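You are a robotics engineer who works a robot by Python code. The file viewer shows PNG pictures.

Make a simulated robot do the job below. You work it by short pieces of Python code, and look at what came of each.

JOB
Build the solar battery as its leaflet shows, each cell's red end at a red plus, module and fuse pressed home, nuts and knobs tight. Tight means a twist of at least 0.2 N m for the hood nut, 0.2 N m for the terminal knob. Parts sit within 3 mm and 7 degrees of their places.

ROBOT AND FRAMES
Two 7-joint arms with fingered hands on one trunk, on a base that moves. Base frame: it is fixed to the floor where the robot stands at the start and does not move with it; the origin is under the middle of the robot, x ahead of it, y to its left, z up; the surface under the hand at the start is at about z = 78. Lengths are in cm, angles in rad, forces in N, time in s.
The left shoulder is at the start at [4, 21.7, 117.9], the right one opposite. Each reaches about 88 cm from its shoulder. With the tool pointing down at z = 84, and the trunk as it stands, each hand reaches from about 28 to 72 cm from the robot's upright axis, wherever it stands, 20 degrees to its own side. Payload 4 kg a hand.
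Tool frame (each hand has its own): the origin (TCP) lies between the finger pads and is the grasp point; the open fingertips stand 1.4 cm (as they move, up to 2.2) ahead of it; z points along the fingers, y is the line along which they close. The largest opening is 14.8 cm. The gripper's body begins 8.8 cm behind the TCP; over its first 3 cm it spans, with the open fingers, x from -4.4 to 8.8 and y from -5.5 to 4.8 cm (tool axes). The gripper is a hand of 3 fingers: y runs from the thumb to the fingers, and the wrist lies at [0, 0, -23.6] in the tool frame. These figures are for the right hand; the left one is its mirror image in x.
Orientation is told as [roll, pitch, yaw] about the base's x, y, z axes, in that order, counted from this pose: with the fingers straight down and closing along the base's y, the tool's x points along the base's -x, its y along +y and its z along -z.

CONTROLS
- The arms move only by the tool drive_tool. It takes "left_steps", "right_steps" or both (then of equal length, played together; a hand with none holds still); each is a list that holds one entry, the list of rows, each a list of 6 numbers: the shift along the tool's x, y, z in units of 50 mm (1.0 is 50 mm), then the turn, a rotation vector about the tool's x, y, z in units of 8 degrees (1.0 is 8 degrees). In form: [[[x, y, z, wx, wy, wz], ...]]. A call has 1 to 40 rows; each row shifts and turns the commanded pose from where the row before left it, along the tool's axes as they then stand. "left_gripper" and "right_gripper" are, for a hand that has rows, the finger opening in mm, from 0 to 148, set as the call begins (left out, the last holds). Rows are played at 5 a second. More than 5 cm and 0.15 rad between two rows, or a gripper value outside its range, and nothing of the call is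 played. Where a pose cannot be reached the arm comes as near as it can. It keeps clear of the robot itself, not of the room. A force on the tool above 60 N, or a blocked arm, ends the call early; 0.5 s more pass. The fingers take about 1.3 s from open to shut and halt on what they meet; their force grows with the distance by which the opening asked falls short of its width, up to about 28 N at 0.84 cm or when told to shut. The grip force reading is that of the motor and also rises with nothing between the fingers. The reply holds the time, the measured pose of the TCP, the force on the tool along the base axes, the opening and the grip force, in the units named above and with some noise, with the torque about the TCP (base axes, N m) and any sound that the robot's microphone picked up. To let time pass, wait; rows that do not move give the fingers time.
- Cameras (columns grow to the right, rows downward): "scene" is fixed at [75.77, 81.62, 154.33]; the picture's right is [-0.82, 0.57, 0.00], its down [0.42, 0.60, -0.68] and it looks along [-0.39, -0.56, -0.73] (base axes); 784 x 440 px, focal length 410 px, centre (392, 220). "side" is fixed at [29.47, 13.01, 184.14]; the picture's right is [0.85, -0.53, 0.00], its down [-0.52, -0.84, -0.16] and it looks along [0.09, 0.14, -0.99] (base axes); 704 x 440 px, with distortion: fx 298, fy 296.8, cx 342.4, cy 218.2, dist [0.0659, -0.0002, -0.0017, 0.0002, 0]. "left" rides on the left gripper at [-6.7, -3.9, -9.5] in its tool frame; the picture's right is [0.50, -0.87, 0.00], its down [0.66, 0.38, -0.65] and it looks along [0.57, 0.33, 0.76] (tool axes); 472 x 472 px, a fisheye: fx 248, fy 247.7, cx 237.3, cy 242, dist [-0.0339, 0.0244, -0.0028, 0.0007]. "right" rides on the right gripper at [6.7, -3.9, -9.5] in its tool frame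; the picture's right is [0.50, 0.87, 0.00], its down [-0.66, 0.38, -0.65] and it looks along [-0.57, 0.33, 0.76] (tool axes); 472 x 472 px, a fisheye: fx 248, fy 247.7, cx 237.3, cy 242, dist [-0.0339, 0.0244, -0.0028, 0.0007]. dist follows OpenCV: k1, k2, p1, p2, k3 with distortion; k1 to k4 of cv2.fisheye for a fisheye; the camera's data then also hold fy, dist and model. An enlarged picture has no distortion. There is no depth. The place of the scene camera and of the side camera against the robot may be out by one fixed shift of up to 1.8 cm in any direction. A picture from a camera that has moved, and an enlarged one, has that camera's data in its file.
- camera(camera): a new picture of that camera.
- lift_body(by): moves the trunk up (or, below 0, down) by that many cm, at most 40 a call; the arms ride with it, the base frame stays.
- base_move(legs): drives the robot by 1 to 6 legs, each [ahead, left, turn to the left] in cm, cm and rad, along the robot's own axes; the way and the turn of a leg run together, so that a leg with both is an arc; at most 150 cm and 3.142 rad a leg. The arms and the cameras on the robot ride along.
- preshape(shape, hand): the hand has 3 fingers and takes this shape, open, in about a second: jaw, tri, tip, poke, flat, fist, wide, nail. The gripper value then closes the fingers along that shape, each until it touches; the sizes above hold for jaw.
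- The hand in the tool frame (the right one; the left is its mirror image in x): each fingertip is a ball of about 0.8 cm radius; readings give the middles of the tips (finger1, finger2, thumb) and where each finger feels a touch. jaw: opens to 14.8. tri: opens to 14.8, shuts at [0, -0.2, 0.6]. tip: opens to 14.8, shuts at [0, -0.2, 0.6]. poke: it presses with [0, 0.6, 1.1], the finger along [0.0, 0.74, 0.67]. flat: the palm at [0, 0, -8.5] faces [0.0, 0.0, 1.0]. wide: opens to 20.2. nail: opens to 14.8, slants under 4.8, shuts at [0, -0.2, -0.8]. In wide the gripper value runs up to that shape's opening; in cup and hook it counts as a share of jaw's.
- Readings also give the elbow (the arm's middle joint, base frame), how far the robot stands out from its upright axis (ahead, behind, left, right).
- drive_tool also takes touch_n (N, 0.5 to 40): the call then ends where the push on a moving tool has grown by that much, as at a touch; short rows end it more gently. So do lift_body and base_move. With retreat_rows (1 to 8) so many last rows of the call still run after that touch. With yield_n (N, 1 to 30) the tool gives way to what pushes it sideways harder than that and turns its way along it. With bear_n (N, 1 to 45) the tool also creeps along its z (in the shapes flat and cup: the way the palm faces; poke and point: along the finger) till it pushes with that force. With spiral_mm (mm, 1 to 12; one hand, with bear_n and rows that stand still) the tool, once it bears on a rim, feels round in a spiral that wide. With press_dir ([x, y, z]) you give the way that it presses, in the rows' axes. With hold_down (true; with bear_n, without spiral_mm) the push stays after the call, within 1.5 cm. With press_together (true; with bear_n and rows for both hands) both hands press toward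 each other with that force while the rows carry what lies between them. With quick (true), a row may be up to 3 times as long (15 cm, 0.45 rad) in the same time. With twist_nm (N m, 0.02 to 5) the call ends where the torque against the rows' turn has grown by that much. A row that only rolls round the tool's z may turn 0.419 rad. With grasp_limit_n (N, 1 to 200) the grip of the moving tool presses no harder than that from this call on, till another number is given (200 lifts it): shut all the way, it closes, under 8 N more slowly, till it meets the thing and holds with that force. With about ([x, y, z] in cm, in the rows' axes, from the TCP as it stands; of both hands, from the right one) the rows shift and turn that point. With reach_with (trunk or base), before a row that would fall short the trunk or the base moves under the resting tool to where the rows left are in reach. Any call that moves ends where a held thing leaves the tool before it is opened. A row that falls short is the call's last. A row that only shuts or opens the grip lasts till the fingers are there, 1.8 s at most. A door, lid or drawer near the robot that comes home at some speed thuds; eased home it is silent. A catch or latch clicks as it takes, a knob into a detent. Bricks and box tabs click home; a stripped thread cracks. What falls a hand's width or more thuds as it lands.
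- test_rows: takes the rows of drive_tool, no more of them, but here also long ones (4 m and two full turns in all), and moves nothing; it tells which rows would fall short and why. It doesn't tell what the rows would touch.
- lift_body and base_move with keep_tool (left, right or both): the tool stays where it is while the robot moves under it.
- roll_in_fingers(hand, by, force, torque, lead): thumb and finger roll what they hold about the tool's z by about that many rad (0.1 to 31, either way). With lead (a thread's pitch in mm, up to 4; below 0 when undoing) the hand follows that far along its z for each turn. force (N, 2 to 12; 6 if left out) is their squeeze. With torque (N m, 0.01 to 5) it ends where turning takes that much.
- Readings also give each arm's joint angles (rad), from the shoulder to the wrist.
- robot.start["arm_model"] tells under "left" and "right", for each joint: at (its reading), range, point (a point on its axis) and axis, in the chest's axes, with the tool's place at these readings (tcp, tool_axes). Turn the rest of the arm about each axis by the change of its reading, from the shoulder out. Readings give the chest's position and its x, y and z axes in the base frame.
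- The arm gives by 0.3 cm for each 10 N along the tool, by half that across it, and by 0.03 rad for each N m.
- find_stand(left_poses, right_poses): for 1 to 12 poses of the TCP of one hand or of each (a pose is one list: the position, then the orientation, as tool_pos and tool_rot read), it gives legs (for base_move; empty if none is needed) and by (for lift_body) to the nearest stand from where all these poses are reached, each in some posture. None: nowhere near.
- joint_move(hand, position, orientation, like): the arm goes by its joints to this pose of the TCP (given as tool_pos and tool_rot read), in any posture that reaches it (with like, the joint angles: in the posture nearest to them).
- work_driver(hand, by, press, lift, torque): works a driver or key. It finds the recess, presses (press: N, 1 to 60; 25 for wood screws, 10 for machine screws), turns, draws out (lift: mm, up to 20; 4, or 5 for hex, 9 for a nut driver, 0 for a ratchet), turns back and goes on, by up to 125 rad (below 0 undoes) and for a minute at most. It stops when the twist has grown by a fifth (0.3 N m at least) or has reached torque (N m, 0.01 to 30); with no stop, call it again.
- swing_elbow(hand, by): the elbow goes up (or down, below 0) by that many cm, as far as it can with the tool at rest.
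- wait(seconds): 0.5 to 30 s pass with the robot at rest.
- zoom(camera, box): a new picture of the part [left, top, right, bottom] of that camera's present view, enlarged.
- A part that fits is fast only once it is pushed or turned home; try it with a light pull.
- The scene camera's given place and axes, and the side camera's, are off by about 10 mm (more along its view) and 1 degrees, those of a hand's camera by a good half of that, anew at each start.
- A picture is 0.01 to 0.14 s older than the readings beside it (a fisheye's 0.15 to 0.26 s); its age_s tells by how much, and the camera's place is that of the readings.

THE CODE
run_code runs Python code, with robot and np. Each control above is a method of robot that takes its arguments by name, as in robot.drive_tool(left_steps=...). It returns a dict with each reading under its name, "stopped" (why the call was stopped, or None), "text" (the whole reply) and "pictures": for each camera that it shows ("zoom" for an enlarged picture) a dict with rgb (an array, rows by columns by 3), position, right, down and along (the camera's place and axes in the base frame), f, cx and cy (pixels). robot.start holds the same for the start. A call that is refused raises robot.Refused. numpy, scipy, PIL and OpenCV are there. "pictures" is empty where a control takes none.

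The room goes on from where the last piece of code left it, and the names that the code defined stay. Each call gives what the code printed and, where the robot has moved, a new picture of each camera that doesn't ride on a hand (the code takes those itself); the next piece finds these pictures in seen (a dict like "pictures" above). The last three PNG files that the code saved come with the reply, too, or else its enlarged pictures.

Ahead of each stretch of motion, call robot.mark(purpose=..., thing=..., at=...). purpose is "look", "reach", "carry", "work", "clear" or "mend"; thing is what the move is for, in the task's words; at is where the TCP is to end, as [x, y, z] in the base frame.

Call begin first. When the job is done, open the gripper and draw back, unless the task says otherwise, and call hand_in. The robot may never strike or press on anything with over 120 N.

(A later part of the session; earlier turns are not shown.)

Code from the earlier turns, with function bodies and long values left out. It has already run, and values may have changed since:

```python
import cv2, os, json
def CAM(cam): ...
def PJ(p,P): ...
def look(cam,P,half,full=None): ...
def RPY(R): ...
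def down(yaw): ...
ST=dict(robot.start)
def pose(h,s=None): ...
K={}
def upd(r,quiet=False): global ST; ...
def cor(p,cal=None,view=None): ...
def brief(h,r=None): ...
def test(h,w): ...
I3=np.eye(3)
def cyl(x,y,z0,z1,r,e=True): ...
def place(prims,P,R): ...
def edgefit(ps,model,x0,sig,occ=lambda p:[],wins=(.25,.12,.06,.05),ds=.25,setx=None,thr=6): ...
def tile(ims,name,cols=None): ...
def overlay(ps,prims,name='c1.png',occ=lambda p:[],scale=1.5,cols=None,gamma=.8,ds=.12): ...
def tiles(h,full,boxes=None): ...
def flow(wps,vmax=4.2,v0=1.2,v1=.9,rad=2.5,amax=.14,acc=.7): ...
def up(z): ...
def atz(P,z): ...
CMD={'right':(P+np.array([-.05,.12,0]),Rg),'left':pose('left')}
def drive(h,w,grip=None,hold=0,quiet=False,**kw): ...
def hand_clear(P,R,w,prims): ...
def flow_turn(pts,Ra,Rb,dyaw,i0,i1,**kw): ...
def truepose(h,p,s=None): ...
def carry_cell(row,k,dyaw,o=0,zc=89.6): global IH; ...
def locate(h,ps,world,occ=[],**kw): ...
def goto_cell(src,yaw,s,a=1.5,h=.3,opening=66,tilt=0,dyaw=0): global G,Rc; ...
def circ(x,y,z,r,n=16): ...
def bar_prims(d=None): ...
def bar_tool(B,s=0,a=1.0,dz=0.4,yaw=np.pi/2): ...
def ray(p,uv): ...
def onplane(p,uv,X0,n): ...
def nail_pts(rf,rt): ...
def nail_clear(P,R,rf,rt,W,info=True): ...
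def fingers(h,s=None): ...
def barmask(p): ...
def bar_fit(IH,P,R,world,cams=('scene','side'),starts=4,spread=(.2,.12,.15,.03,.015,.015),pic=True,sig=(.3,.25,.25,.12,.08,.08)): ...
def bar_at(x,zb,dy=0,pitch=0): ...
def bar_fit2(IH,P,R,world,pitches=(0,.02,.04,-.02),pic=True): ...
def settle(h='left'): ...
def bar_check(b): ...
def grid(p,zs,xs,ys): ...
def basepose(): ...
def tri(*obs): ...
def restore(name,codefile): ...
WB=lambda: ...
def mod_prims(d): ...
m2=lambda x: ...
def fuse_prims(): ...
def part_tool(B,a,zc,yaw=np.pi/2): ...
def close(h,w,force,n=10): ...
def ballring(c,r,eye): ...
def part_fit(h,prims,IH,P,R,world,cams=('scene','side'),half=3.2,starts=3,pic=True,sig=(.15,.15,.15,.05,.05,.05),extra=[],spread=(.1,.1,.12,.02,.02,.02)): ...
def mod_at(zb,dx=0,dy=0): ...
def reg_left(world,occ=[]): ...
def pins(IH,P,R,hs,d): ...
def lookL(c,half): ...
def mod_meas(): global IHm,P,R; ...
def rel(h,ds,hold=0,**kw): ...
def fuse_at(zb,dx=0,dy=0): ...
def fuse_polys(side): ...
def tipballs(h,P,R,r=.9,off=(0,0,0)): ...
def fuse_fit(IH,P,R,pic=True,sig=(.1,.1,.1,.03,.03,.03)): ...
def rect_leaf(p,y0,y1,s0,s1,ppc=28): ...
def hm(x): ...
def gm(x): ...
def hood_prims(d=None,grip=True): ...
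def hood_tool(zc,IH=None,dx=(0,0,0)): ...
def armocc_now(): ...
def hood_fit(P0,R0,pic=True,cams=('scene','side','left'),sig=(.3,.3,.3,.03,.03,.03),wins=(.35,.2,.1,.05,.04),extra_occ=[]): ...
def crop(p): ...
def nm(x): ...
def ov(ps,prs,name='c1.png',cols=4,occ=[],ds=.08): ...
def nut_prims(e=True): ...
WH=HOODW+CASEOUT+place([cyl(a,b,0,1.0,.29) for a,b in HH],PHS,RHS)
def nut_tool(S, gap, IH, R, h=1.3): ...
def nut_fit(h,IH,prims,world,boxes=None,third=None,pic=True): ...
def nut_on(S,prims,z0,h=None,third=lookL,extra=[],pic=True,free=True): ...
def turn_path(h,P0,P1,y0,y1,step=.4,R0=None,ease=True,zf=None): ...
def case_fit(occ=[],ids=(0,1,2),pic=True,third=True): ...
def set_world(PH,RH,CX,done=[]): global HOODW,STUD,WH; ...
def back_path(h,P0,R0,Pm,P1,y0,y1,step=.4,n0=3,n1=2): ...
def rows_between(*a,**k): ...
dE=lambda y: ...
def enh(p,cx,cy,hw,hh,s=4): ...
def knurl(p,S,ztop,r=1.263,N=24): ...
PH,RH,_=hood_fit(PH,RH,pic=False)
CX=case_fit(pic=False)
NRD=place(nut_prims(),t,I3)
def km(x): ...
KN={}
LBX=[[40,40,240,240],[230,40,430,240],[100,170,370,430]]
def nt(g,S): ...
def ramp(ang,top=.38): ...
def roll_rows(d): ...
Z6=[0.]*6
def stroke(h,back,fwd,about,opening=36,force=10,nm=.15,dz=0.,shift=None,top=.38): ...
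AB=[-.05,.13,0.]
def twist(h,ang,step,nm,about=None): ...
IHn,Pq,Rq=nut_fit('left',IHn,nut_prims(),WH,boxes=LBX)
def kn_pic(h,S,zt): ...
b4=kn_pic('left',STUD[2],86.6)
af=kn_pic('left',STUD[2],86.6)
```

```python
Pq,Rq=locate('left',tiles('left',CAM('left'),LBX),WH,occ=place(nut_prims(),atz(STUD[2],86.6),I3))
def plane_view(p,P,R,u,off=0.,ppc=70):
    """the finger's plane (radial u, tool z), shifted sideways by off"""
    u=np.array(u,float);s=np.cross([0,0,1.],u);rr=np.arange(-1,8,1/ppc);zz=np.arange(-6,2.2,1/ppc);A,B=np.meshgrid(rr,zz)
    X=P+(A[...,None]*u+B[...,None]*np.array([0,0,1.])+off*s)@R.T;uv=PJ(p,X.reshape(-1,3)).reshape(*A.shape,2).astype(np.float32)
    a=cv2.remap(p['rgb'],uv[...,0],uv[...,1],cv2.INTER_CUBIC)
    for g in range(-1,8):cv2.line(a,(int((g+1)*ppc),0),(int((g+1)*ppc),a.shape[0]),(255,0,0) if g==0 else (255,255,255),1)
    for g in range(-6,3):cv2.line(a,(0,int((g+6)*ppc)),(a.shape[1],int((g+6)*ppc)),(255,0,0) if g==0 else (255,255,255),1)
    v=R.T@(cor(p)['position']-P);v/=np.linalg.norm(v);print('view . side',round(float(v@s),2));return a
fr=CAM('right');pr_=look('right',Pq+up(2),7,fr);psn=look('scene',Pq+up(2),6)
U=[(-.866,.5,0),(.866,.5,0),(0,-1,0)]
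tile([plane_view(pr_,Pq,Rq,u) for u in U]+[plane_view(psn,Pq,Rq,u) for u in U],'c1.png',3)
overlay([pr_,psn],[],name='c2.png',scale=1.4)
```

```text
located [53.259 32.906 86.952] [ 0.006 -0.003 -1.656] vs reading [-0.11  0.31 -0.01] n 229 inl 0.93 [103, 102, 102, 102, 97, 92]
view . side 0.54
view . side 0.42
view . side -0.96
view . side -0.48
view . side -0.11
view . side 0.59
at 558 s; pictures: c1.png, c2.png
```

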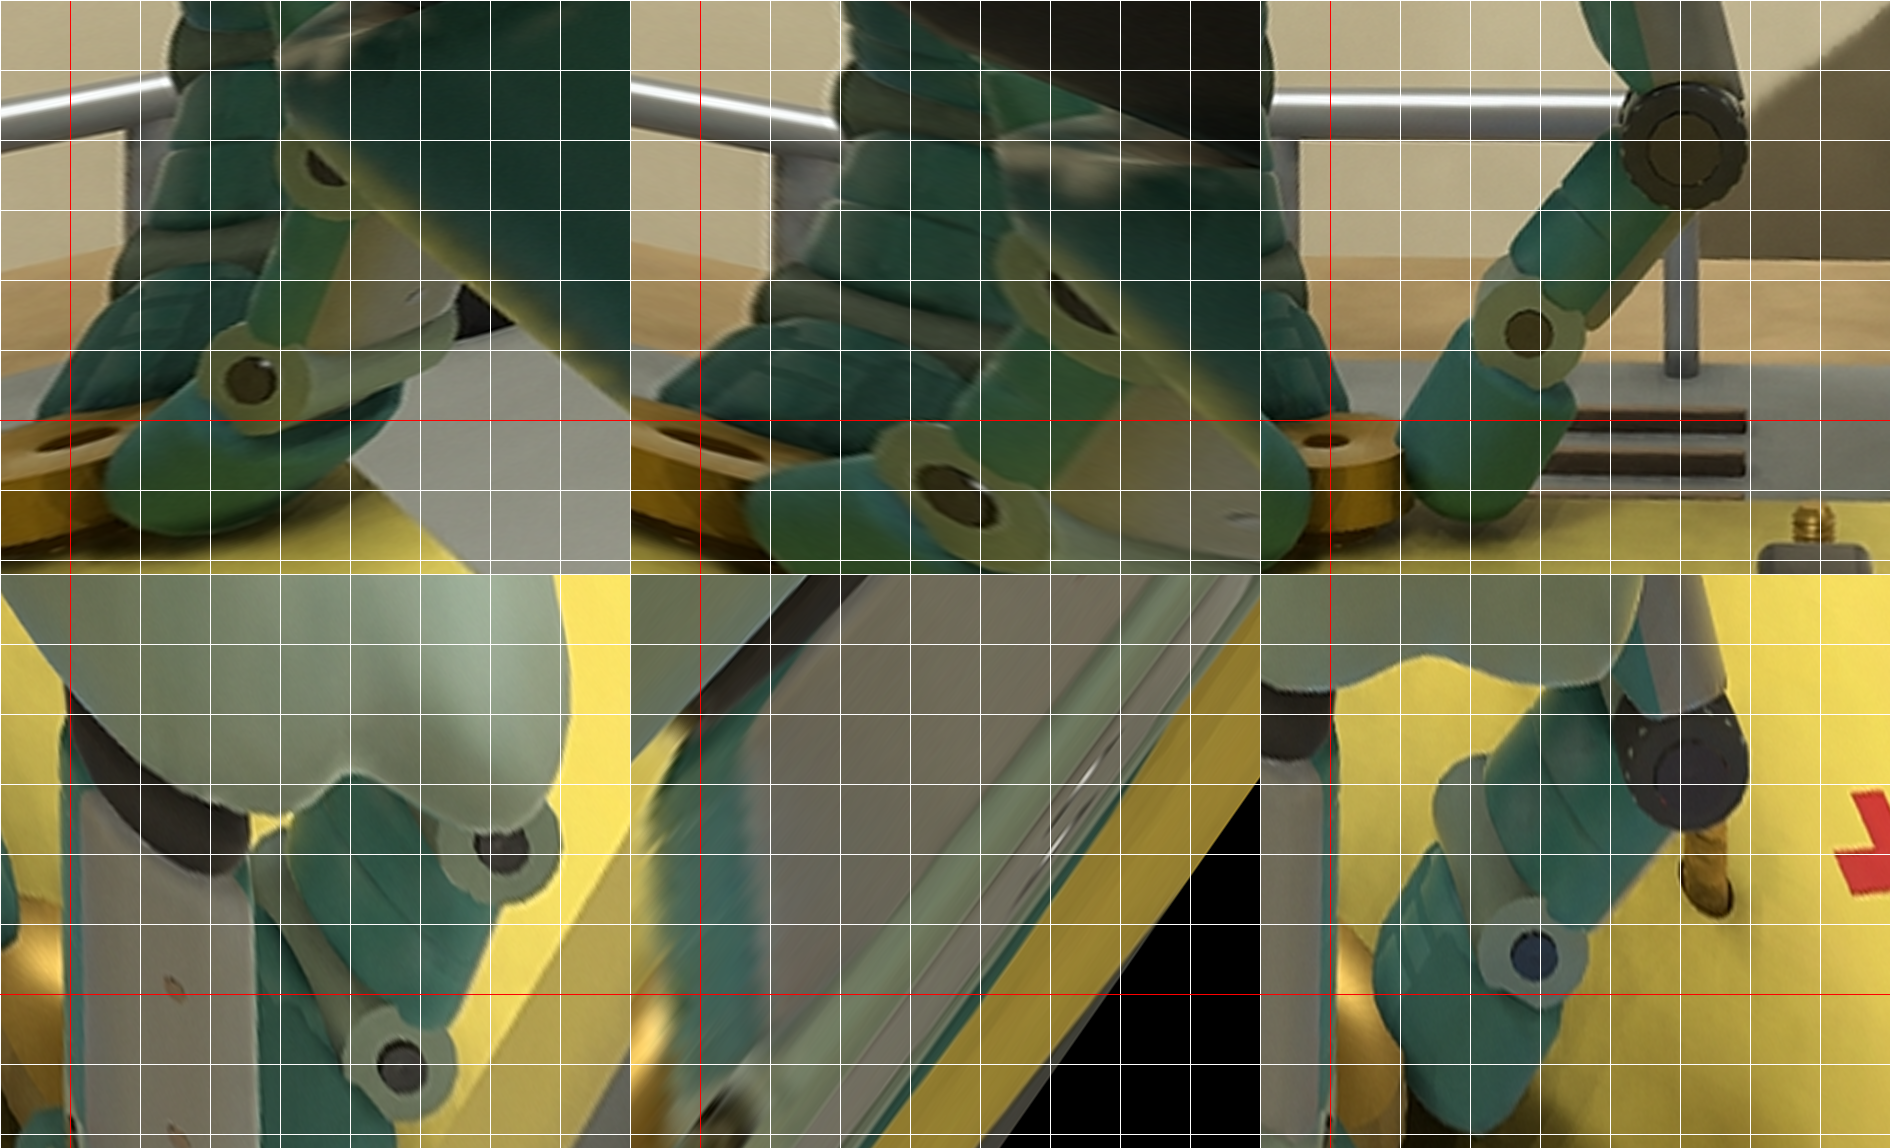

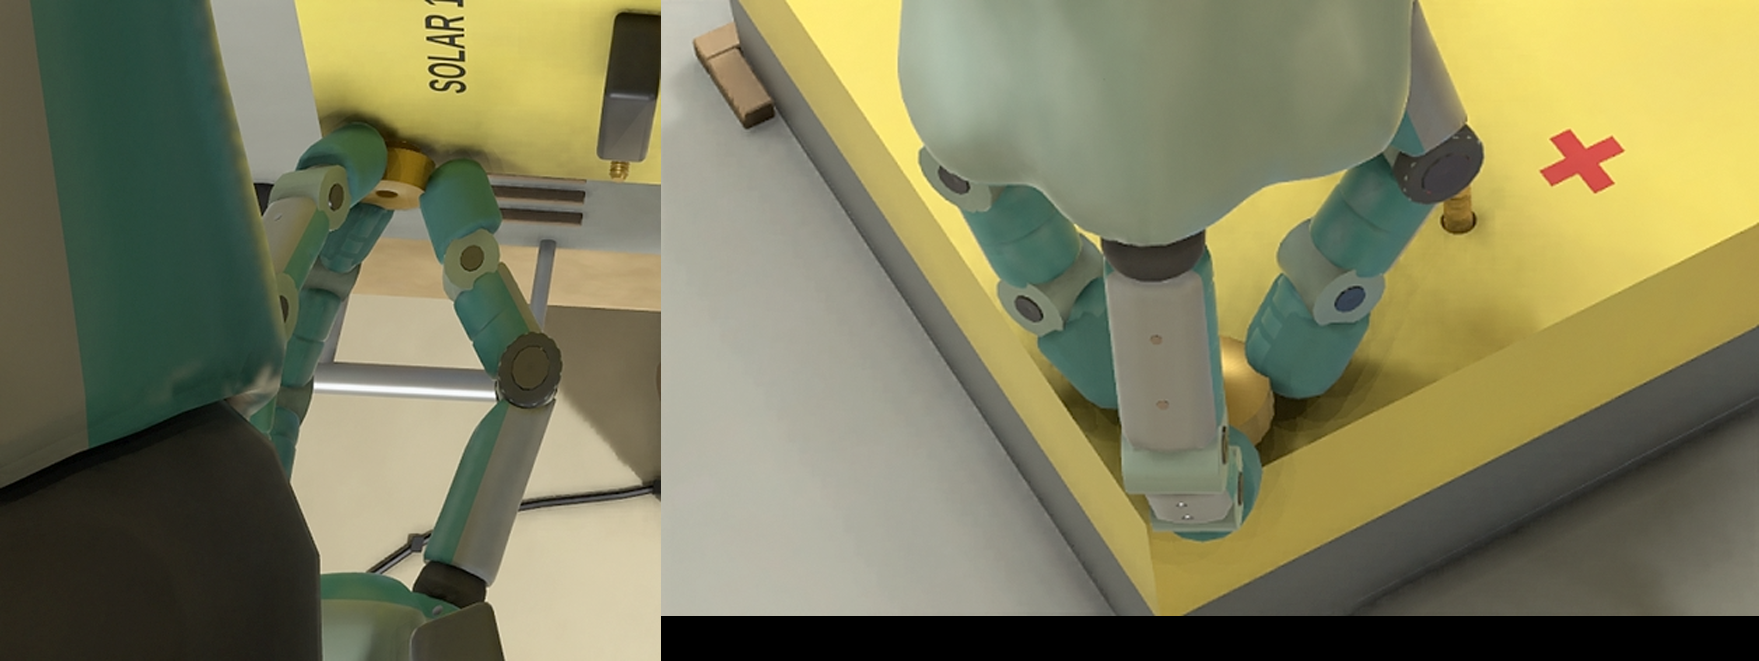

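```python
def km(x):return [cyl(x[0],x[1],78.865,x[2]-x[5],x[3]),circ(x[0],x[1],x[2],x[4],24)]
for nm_ in('knR','knB'):
    c=KN[nm_];ps=K[nm_+'_ps'][:2]
    x,info=edgefit(ps,km,[c[0],c[1],80.9,1.24,1.03,.2],[.15,.15,.2,.08,.08,.1],wins=(.15,.08,.05,.04),ds=.05);print(nm_,x.round(3),info['inl']);KN[nm_]=x
ov(K['knR_ps'][:2]+K['knB_ps'][:2],[km(KN['knR'])]*2+[km(KN['knB'])]*2,cols=4)
Pl,Rl=pose('left')
for yw in(-.5,0.,.5,1.):
    w=flow_turn([Pl,Pl+up(3),atz(KN['knR'],88),atz(KN['knR'],80.6)],Rl,down(yw),yw-RPY(Rl)[2],1,2);print(yw,len(w),end=' ');test('left',w)
```

```text
knR [68.417 52.537 80.883  1.251  1.054  0.208] 0.92
knB [62.708 57.719 80.887  1.25   1.054  0.209] 0.88
-0.5 14 every row is in reach
0.0 17 every row is in reach
0.5 21 every row is in reach
1.0 25 every row is in reach
at 558 s; pictures: scene, side, c1.png
```

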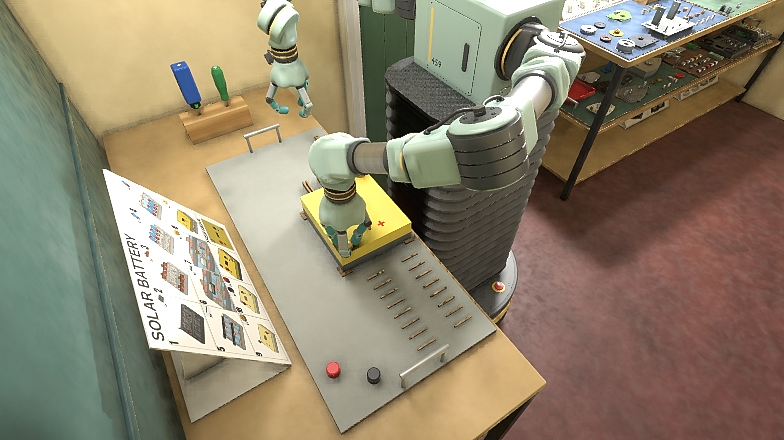

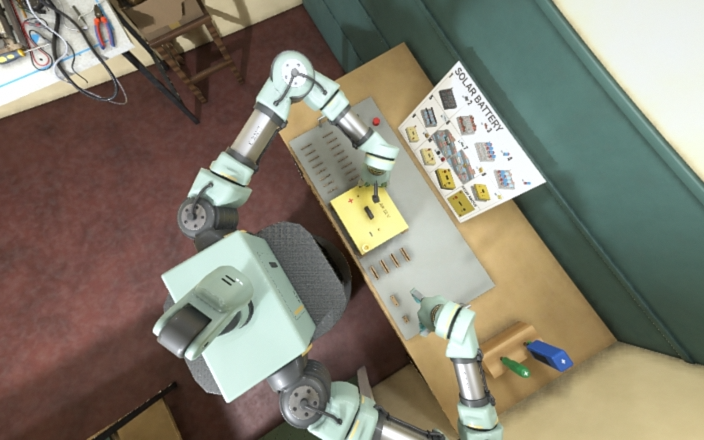

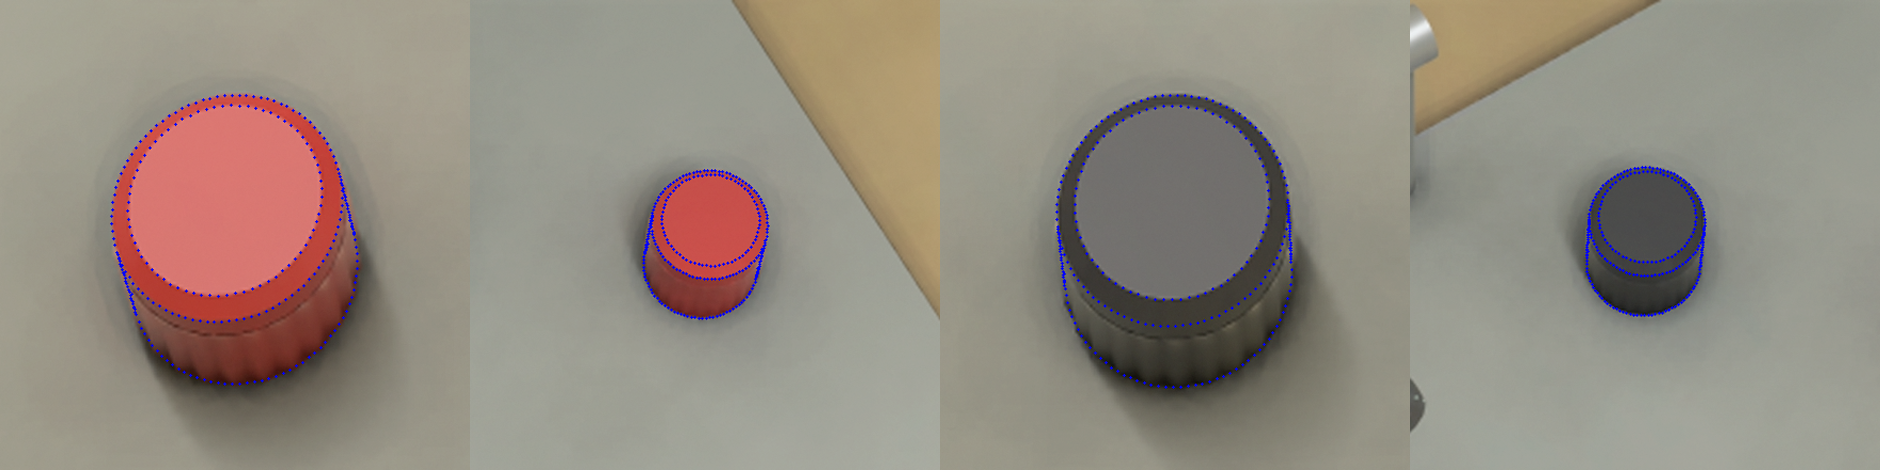

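```python
KR=KN['knR'][:3].copy();KB=KN['knB'][:3].copy()
def knob_prims():return [cyl(0,0,-2.02,-.208,1.25),circ(0,0,0,1.054,24)]
KRW=place(knob_prims(),KR,I3);KBW=place(knob_prims(),KB,I3)
NFD=place(nut_prims(),atz(STUD[2],86.6),I3)
Pl,Rl=pose('left');CMD['left']=(Pl,Rl);YK=.4
hov=atz(KR,83.3)-np.array([.1,.15,-.15])
w=[CMD['left']]*3+flow_turn([Pl,Pl+up(2.6),atz(Pl+(hov-Pl)*.85,88),hov],Rl,down(YK),YK-RPY(Rl)[2],1,3,v0=.6,v1=.7,rad=1.6,amax=.145)[1:]
print(len(w),[hand_clear(P,R,4.2,WH+KRW+KBW) for P,R in w]);test('left',w)
robot.mark(purpose='clear',thing='hood nut',at=list(map(float,Pl+up(2.6))))
drive('left',w[:6],grip=43,quiet=True)
robot.mark(purpose='reach',thing='red terminal knob',at=list(map(float,atz(KR,80.75))))
drive('left',w[5:],hold=3)
PH,RH,_=hood_fit(PH,RH,pic=False,cams=('scene','side'),extra_occ=NRD+NFD);set_world(PH,RH,CX);CX=case_fit(pic=False,third=False,ids=(0,1),occ=NRD+NFD);set_world(PH,RH,CX)
t1=nut_on(STUD[2],nut_prims(),86.6,third=None,extra=[look('side',atz(STUD[2],86.),2.5)],pic=False)
t2=nut_on(STUD[3],nut_prims(),86.6,third=None,extra=[look('side',atz(STUD[3],86.),2.5)],pic=False)
NFD=place(nut_prims(),t1,I3);NRD=place(nut_prims(),t2,I3);set_world(PH,RH,CX,NFD+NRD)
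f=CAM('left');tl=tiles('left',f,LBX)
PqL,RqL=locate('left',tl,WH+KRW+KBW)
print('knob in tool',RqL.T@(KR-PqL))
overlay(tl,WH+KRW+KBW,occ=lambda p:fingers('left'),scale=1.3)
```

```text
20 [0.12, 0.12, 0.12, 0.99, 2.46, 2.24, 2.17, 2.77, 3.33, 4.15, 5.38, 6.76, 8.27, 7.67, 6.52, 5.83, 4.71, 3.27, 2.16, 1.83]
every row is in reach
left t 564.8 pos [68.42, 52.25, 83.43] rot [0.003, 0.005, 0.393] F [-0.5, 0.5, 0.0] T [-0.01, 0.0, 0.0] open 4.4 grip 0.2 stopped None
    left_mean force: [0.18, -0.2, 0.05]
    left_fingertips: [[-2.5, 1.52, 0.57], [2.64, 1.35, 0.65], [0.01, -2.98, 0.55]]
    left_joint angles: [1.557, 0.548, -2.021, 0.852, -1.682, 1.449, -1.342]
    left joints allow a turn about the tool's z of: [1.571, -4.363]
    err [ 0.1  -0.14 -0.02] [ 0.001  0.006 -0.007] rows 17
hood top in case [0.054 0.018 5.928] rot [0.01 0.11 0.03] 1978 0.8
holes off [[0.06, 0.02, 5.63], [0.05, 0.02, 5.63], [0.06, 0.01, 5.62], [0.05, 0.02, 5.64]]
case [ 0.023 -0.019  0.001] {'n': 1158, 'inl': 0.85, 'sd': array([0.002, 0.003, 0.   ])}
top (case) [6.923 9.161 7.22 ] [0.  0.2] 710 0.94
top (case) [-6.916 -9.247  7.24 ] [0.1 0.1] 700 0.92
located [68.416 52.427 83.443] [0.002 0.004 0.388] vs reading [-0.    0.18  0.01] n 250 inl 0.69 [129, 127, 125, 125, 124, 124]
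knob in tool [-0.052  0.097  2.56 ]
at 565 s; pictures: scene, side, c1.png
```

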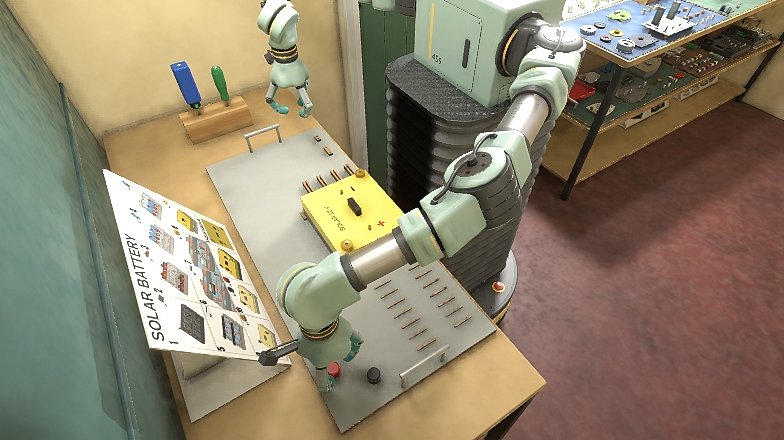

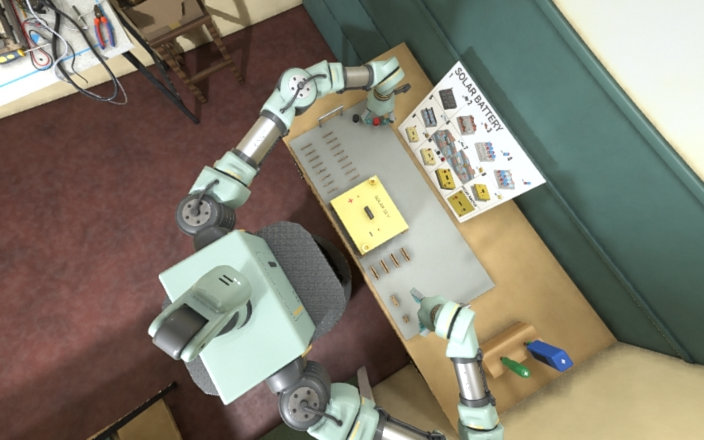

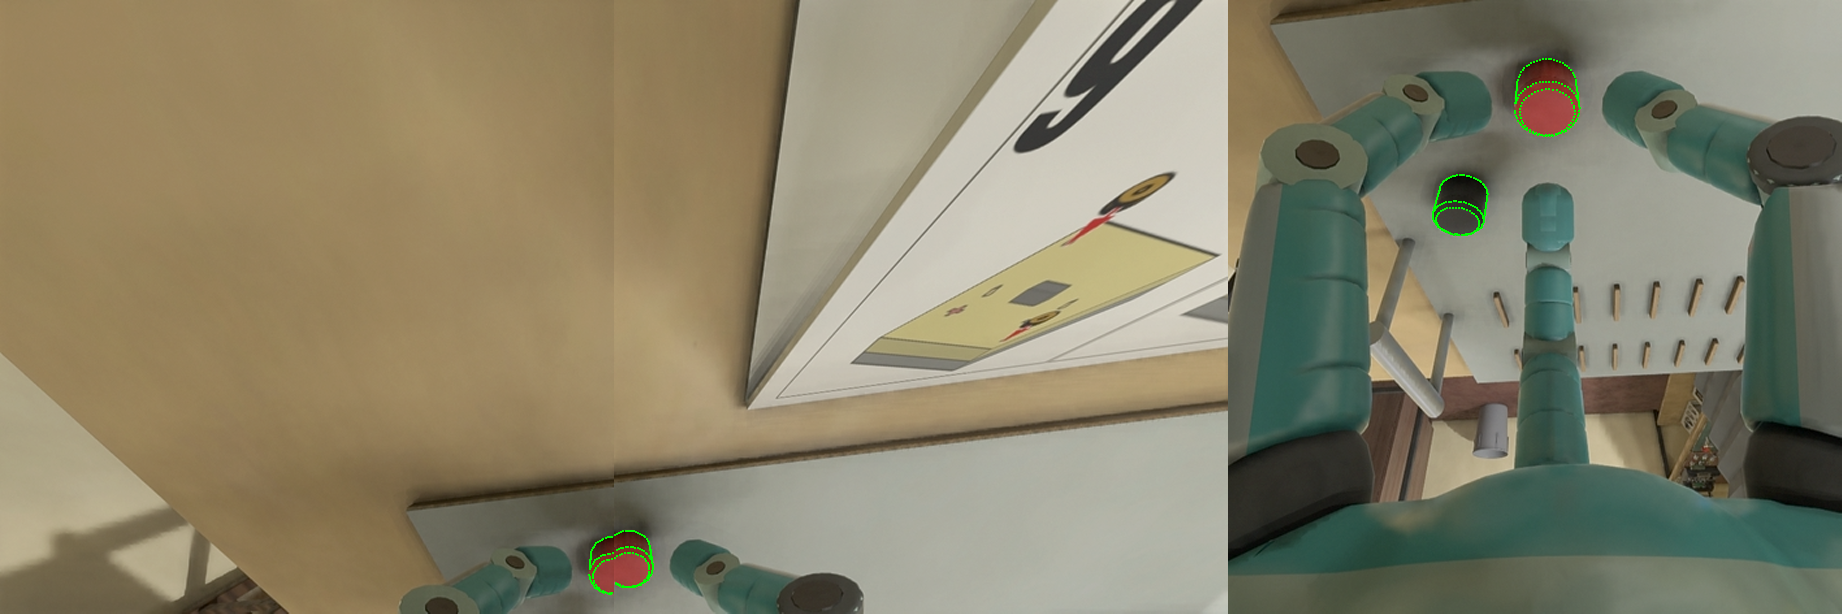

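```python
robot.mark(purpose='mend',thing='hood nut (the nails slipped on it; tighten with the pads)',at=list(map(float,atz(t2,87.0)-np.array([.2,.07,0]))))
upd(robot.preshape(shape='tip',hand='right'),True)
Pr,Rr_=pose('right');CMD['right']=(Pr,Rr_);RN=down(1.9)
hov=atz(t2,88.9)-np.array([.2,.07,.17])
w=flow([CMD['right'],(atz(Pr+(hov-Pr)*.92,91.5),RN),(hov,RN)],v0=.9,v1=.6,vmax=3.4,rad=2)
print(len(w));test('right',w)
drive('right',w,grip=42,hold=3)
RBX=[[40,40,240,240],[230,40,430,240],[110,170,370,430]]
f=CAM('right');tl=tiles('right',f,RBX);Pq,Rq=locate('right',tl,WH)
print('nut in tool',Rq.T@(t2-Pq))
overlay(tl,WH,occ=lambda p:fingers('right'),scale=1.3)
```

```text
11
every row is in reach
right t 569.0 pos [38.89, 14.71, 88.57] rot [-0.001, 0.002, 1.898] F [-0.7, 0.1, 0.0] T [0.02, 0.01, 0.0] open 4.15 grip 0.1 stopped None
    right_mean force: [-0.08, -0.03, -0.11]
    right_fingertips: [[2.5, 1.38, 0.68], [-2.49, 1.5, 0.58], [-0.03, -2.97, 0.62]]
    right_joint angles: [1.457, 0.318, -1.649, 2.213, -2.332, 1.88, 0.97]
    right joints allow a turn about the tool's z of: [2.443, -4.363]
    err [-0.07  0.05 -0.16] [-0.002 -0.002 -0.002] rows 13
located [39.129 14.822 88.775] [0.002 0.002 1.901] vs reading [0.24 0.11 0.21] n 802 inl 0.63 [315, 315, 312, 311, 306, 303]
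nut in tool [0.091 0.    2.176]
at 569 s; pictures: scene, side, c1.png
```

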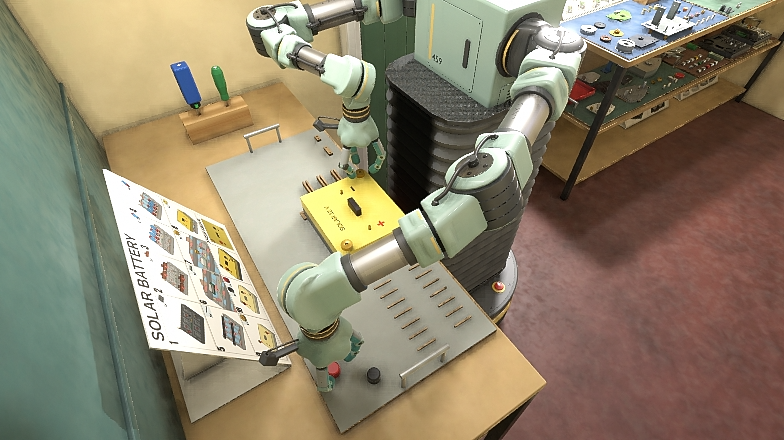

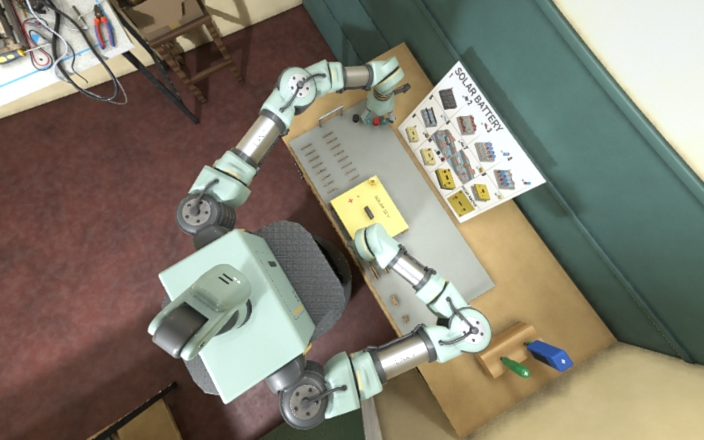

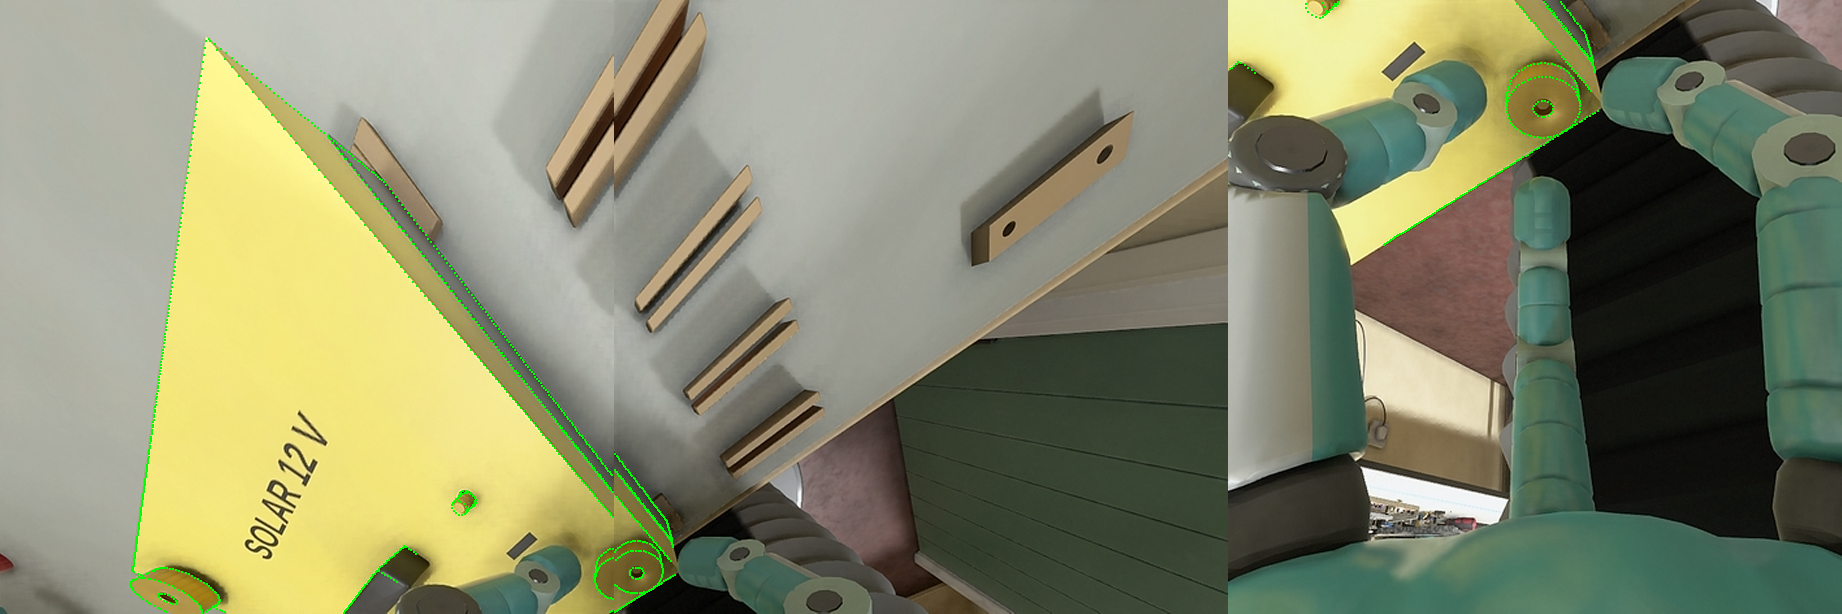

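```python
CMD['right']=(Pq,Rq);c=Pq+(t2-Pq)*.6
w=[CMD['right']]+[(atz(c,z),RN) for z in(88.3,87.8,87.4,87.18)]
drive('right',w,hold=2,touch_n=2.5)
rel('right',[],hold=3,right_gripper=0.,grasp_limit_n=24)
for i in range(3):
    if ST['right_finger_force']>20:break
    settle()
b4=kn_pic('right',t2,86.6)
if abs(ST['right_force'][2])<3:
    r=twist('right',1.2,.08,.34)
af=kn_pic('right',t2,86.6)
tile([b4['rgb'],af['rgb']],'c1.png')
```

```text
right t 570.4 pos [38.92, 14.6, 87.18] rot [-0.001, 0.002, 1.898] F [-0.3, 0.4, -0.3] T [0.02, -0.02, 0.01] open 4.15 grip 0.1 stopped None
    right_mean force: [0.18, 0.28, -0.07]
    right_fingertips: [[2.5, 1.38, 0.68], [-2.49, 1.5, 0.58], [-0.03, -2.97, 0.62]]
    right_joint angles: [1.433, 0.325, -1.676, 2.204, -2.36, 1.861, 0.97]
    right joints allow a turn about the tool's z of: [2.443, -4.363]
    err [-0.23 -0.17  0.  ] [-0.002 -0.002 -0.002] rows 6
right t 572.3 pos [38.78, 14.57, 87.2] rot [-0.002, 0.002, 1.898] F [0.8, -0.2, -0.6] T [0.01, 0.01, 0.05] open 2.15 grip 20.8 stopped None
    right_mean force: [0.59, -0.09, 0.36]
    right_fingertips: [[1.56, 0.88, 0.62], [-1.5, 0.82, 0.56], [0.0, -1.89, 0.55]]
    right_touch: [[1.06, 0.52, 0.64], [-1.03, 0.64, 0.62], [-0.03, -1.46, 0.46]]
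    right_joint angles: [1.433, 0.323, -1.676, 2.208, -2.363, 1.861, 0.974]
    right joints allow a turn about the tool's z of: [2.443, -4.363]
located [39.101 14.618 87.3  ] [-0.001  0.004  1.901] vs reading [0.32 0.05 0.1 ] n 704 inl 0.64 [282, 277, 274, 273, 273, 270]
knurl (0.129, 3.92) yaw 1.901
right t 576.3 pos [38.75, 14.3, 87.58] rot [-0.002, 0.007, 0.7] F [-2.8, -7.4, 12.0] T [-0.14, 0.04, 0.1] open 1.81 grip 24.2 stopped None
    right_fingertips: [[1.08, 0.36, 0.21], [0.14, -0.11, -0.26], [-0.02, -1.21, 0.34]]
    right_touch: [[0.63, 0.34, 0.83], -, [-0.11, -0.92, 0.79]]
    right_joint angles: [1.269, 0.328, -1.478, 2.206, -2.557, 2.159, 1.963]
    right joints allow a turn about the tool's z of: [1.222, -5.585]
turned 1.2
located [38.834 14.293 87.654] [ 0.004 -0.003  0.713] vs reading [ 0.08 -0.01  0.07] n 286 inl 0.65 [151, 133, 130, 117, 81, 78]
knurl (0.07, 3.33) yaw 0.713
at 576 s; pictures: scene, side, c1.png
```

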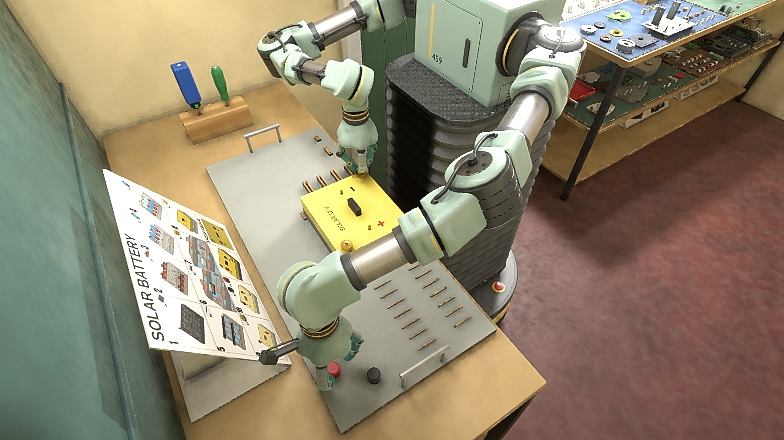

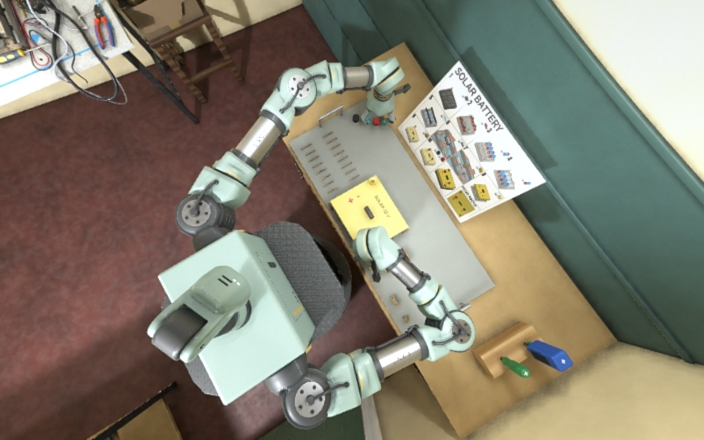

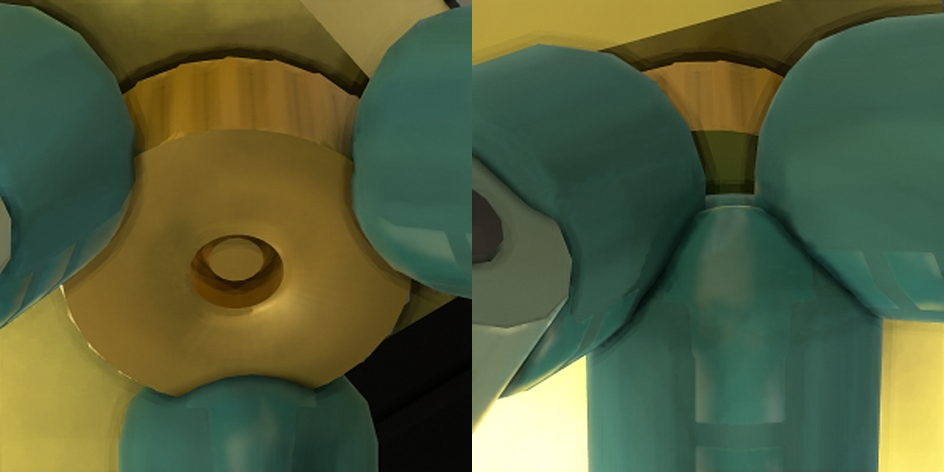

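```python
w=[CMD['right']]
rows=[Z6,Z6]+roll_rows([-.14,-.28,-.28,-.14])+[Z6]*3
r=upd(robot.drive_tool(right_steps=[rows],right_gripper=40.),True);brief('right')
f=CAM('right');tl=tiles('right',f,RBX);Pq,Rq=locate('right',tl,WH)
print('nut in tool',Rq.T@(t2-Pq))
PH,RH,_=hood_fit(PH,RH,pic=False,cams=('scene','side'),extra_occ=NRD+NFD)
overlay(tl,WH,occ=lambda p:fingers('right'),scale=1.3)
```

```text
right t 580.1 pos [38.82, 14.7, 87.03] rot [0.0, 0.0, 1.541] F [0.0, -0.4, 0.6] T [0.05, 0.0, 0.0] open 4.02 grip 0.0 stopped None
    right_mean force: [0.03, -0.01, -0.37]
    right_fingertips: [[2.41, 1.34, 0.58], [-2.41, 1.36, 0.66], [0.0, -2.82, 0.58]]
    right_joint angles: [1.386, 0.328, -1.627, 2.208, -2.41, 1.93, 1.283]
    right joints allow a turn about the tool's z of: [2.094, -4.712]
located [38.984 14.579 87.26 ] [0.    0.003 1.541] vs reading [ 0.16 -0.12  0.23] n 653 inl 0.69 [265, 261, 259, 256, 256, 255]
nut in tool [-0.158 -0.168  0.661]
hood top in case [0.085 0.081 5.948] rot [-0.04  0.13  0.02] 1516 0.88
holes off [[0.09, 0.08, 5.64], [0.08, 0.08, 5.65], [0.09, 0.07, 5.63], [0.08, 0.09, 5.67]]
at 580 s; pictures: scene, side, c1.png
```

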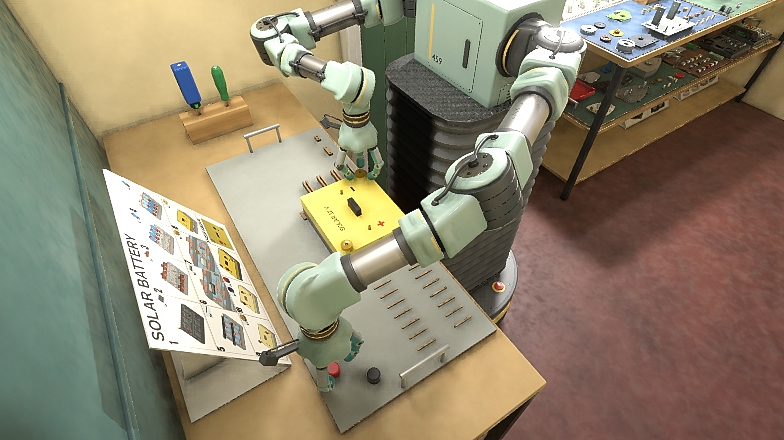

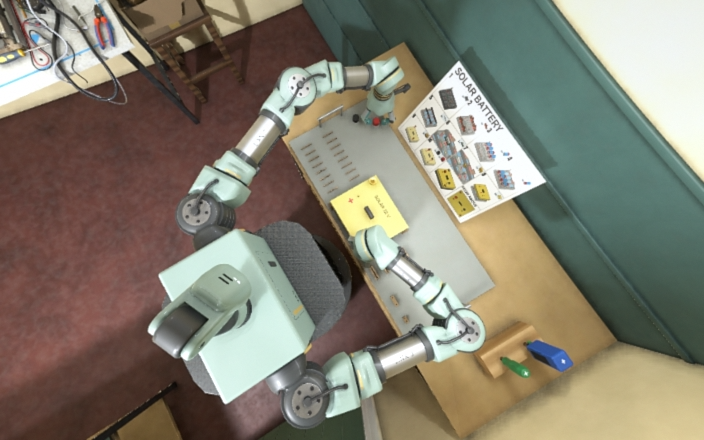

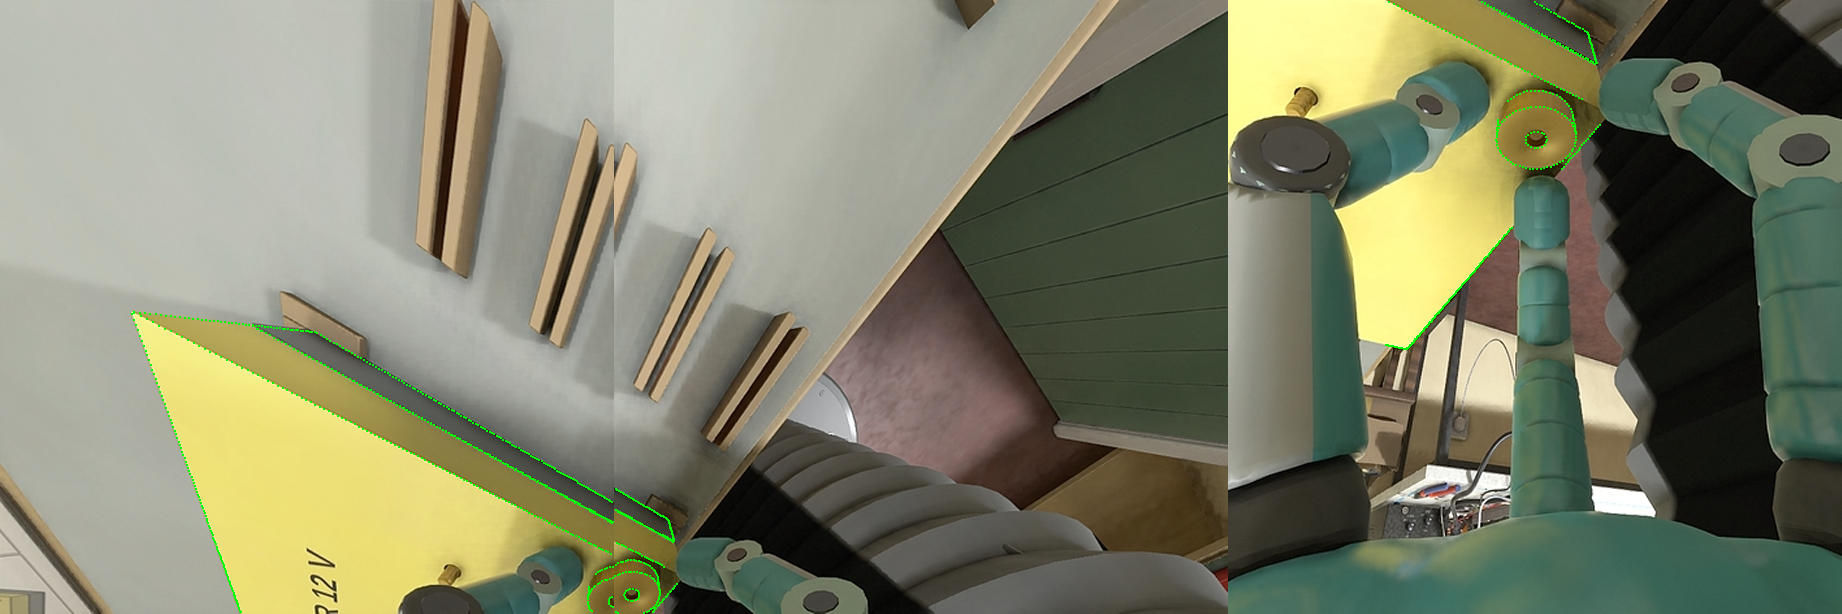

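```python
d=(t2-Pq)*.8
r=rel('right',[[d[0],d[1],-.05],[0,0,-.1],[0,0,-.1],[0,0,-.1],[0,0,-.1],[0,0,-.1]],hold=1,touch_n=1.5)
rel('right',[],hold=3,right_gripper=0.,grasp_limit_n=24)
for i in range(3):
    if ST['right_finger_force']>20:break
    settle()
f=CAM('right');tl=tiles('right',f,RBX);Pq,Rq=locate('right',tl,WH)
print('nut in tool',Rq.T@(t2-Pq))
b4=kn_pic('right',t2,86.6)
tile([b4['rgb'],crop(look('scene',t2-up(.5),3.))],'c1.png')
```

```text
right t 581.8 pos [39.05, 14.75, 86.99] rot [0.0, -0.002, 1.54] F [-0.2, -0.3, 0.4] T [0.03, -0.01, 0.01] open 4.02 grip 0.0 stopped stopped in row 6 (right hand): the force on the tool changed by as much as was asked; the commanded pose now lies on the row's line, as far along as the tool got
    right_fingertips: [[2.41, 1.34, 0.58], [-2.41, 1.36, 0.66], [0.0, -2.82, 0.58]]
    right_touch: [-, [-2.43, 1.35, 1.53], -]
    right_joint angles: [1.382, 0.326, -1.628, 2.194, -2.412, 1.925, 1.278]
    right joints allow a turn about the tool's z of: [2.094, -4.712]
    stopped in row 6 (right hand): the force on the tool changed by as much as was asked; the commanded pose now lies on the row's line, as far along as the tool got
right t 583.4 pos [38.93, 14.72, 86.85] rot [0.0, 0.0, 1.54] F [0.6, -0.5, -0.5] T [-0.05, -0.03, -0.02] open 2.22 grip 17.3 stopped None
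    right_mean force: [-0.14, -0.01, 0.72]
    right_fingertips: [[1.44, 0.85, 0.55], [-1.45, 0.72, 0.46], [-0.02, -1.86, 0.58]]
    right_touch: [[1.07, 0.64, 0.61], [-1.04, 0.62, 0.41], [-0.2, -1.28, 0.57]]
    right_joint angles: [1.382, 0.326, -1.63, 2.197, -2.414, 1.927, 1.283]
    right joints allow a turn about the tool's z of: [2.094, -4.712]
located [39.164 14.694 87.011] [0.002 0.003 1.54 ] vs reading [ 0.23 -0.03  0.16] n 590 inl 0.68 [226, 226, 225, 225, 223, 222]
nut in tool [-0.037  0.008  0.412]
located [39.165 14.694 87.009] [0.002 0.003 1.54 ] vs reading [ 0.24 -0.03  0.16] n 615 inl 0.65 [236, 236, 232, 228, 228, 227]
knurl (0.122, 2.94) yaw 1.54
at 585 s; pictures: scene, side, c1.png
```

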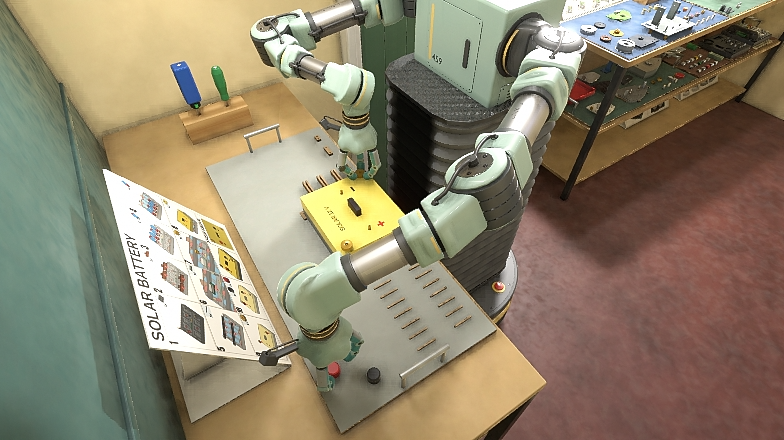

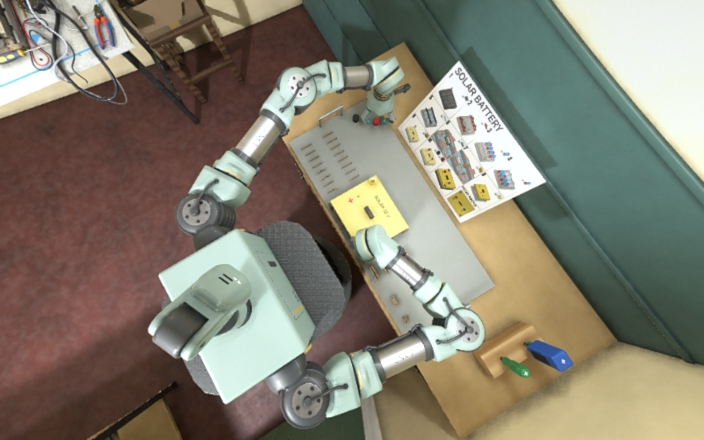

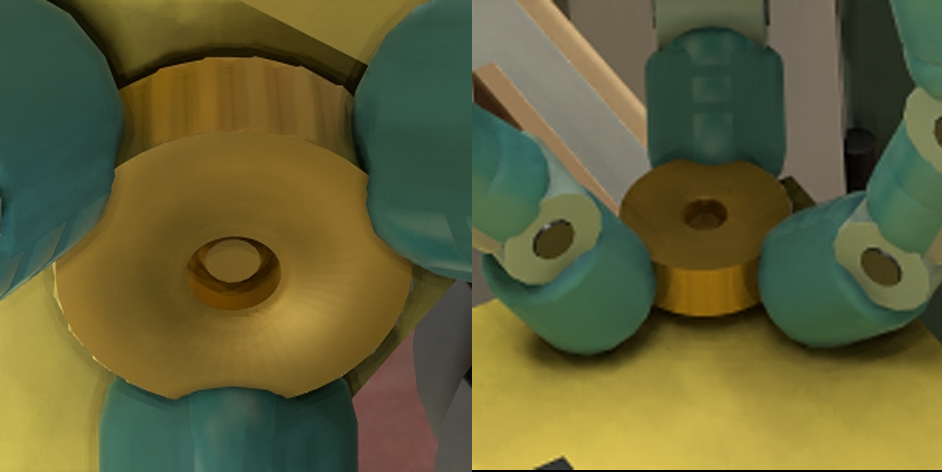

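```python
robot.mark(purpose='work',thing='hood nut',at=[38.93,14.72,86.85])
r=twist('right',.64,.08,.34)
af=kn_pic('right',t2,86.6)
tile([b4['rgb'],af['rgb']],'c1.png')
```

```text
right t 587.2 pos [38.84, 14.6, 86.83] rot [0.001, 0.001, 0.903] F [-2.1, -3.7, 0.1] T [-0.01, -0.01, 0.25] open 2.09 grip 24.1 stopped None
    right_fingertips: [[1.42, 0.28, 0.34], [-1.22, 1.45, 0.57], [-0.05, -1.7, 0.51]]
    right_touch: [[1.01, 0.32, 0.44], [-1.05, 1.02, 0.54], [-0.02, -1.26, 0.52]]
    right_joint angles: [1.29, 0.332, -1.529, 2.203, -2.525, 2.082, 1.808]
    right joints allow a turn about the tool's z of: [1.396, -5.411]
turned 0.64
located [38.971 14.45  86.836] [ 0.    -0.003  0.908] vs reading [ 0.13 -0.15  0.01] n 689 inl 0.6 [262, 259, 258, 253, 247, 245]
knurl (0.119, 2.27) yaw 0.908
at 587 s; pictures: scene, side, c1.png
```

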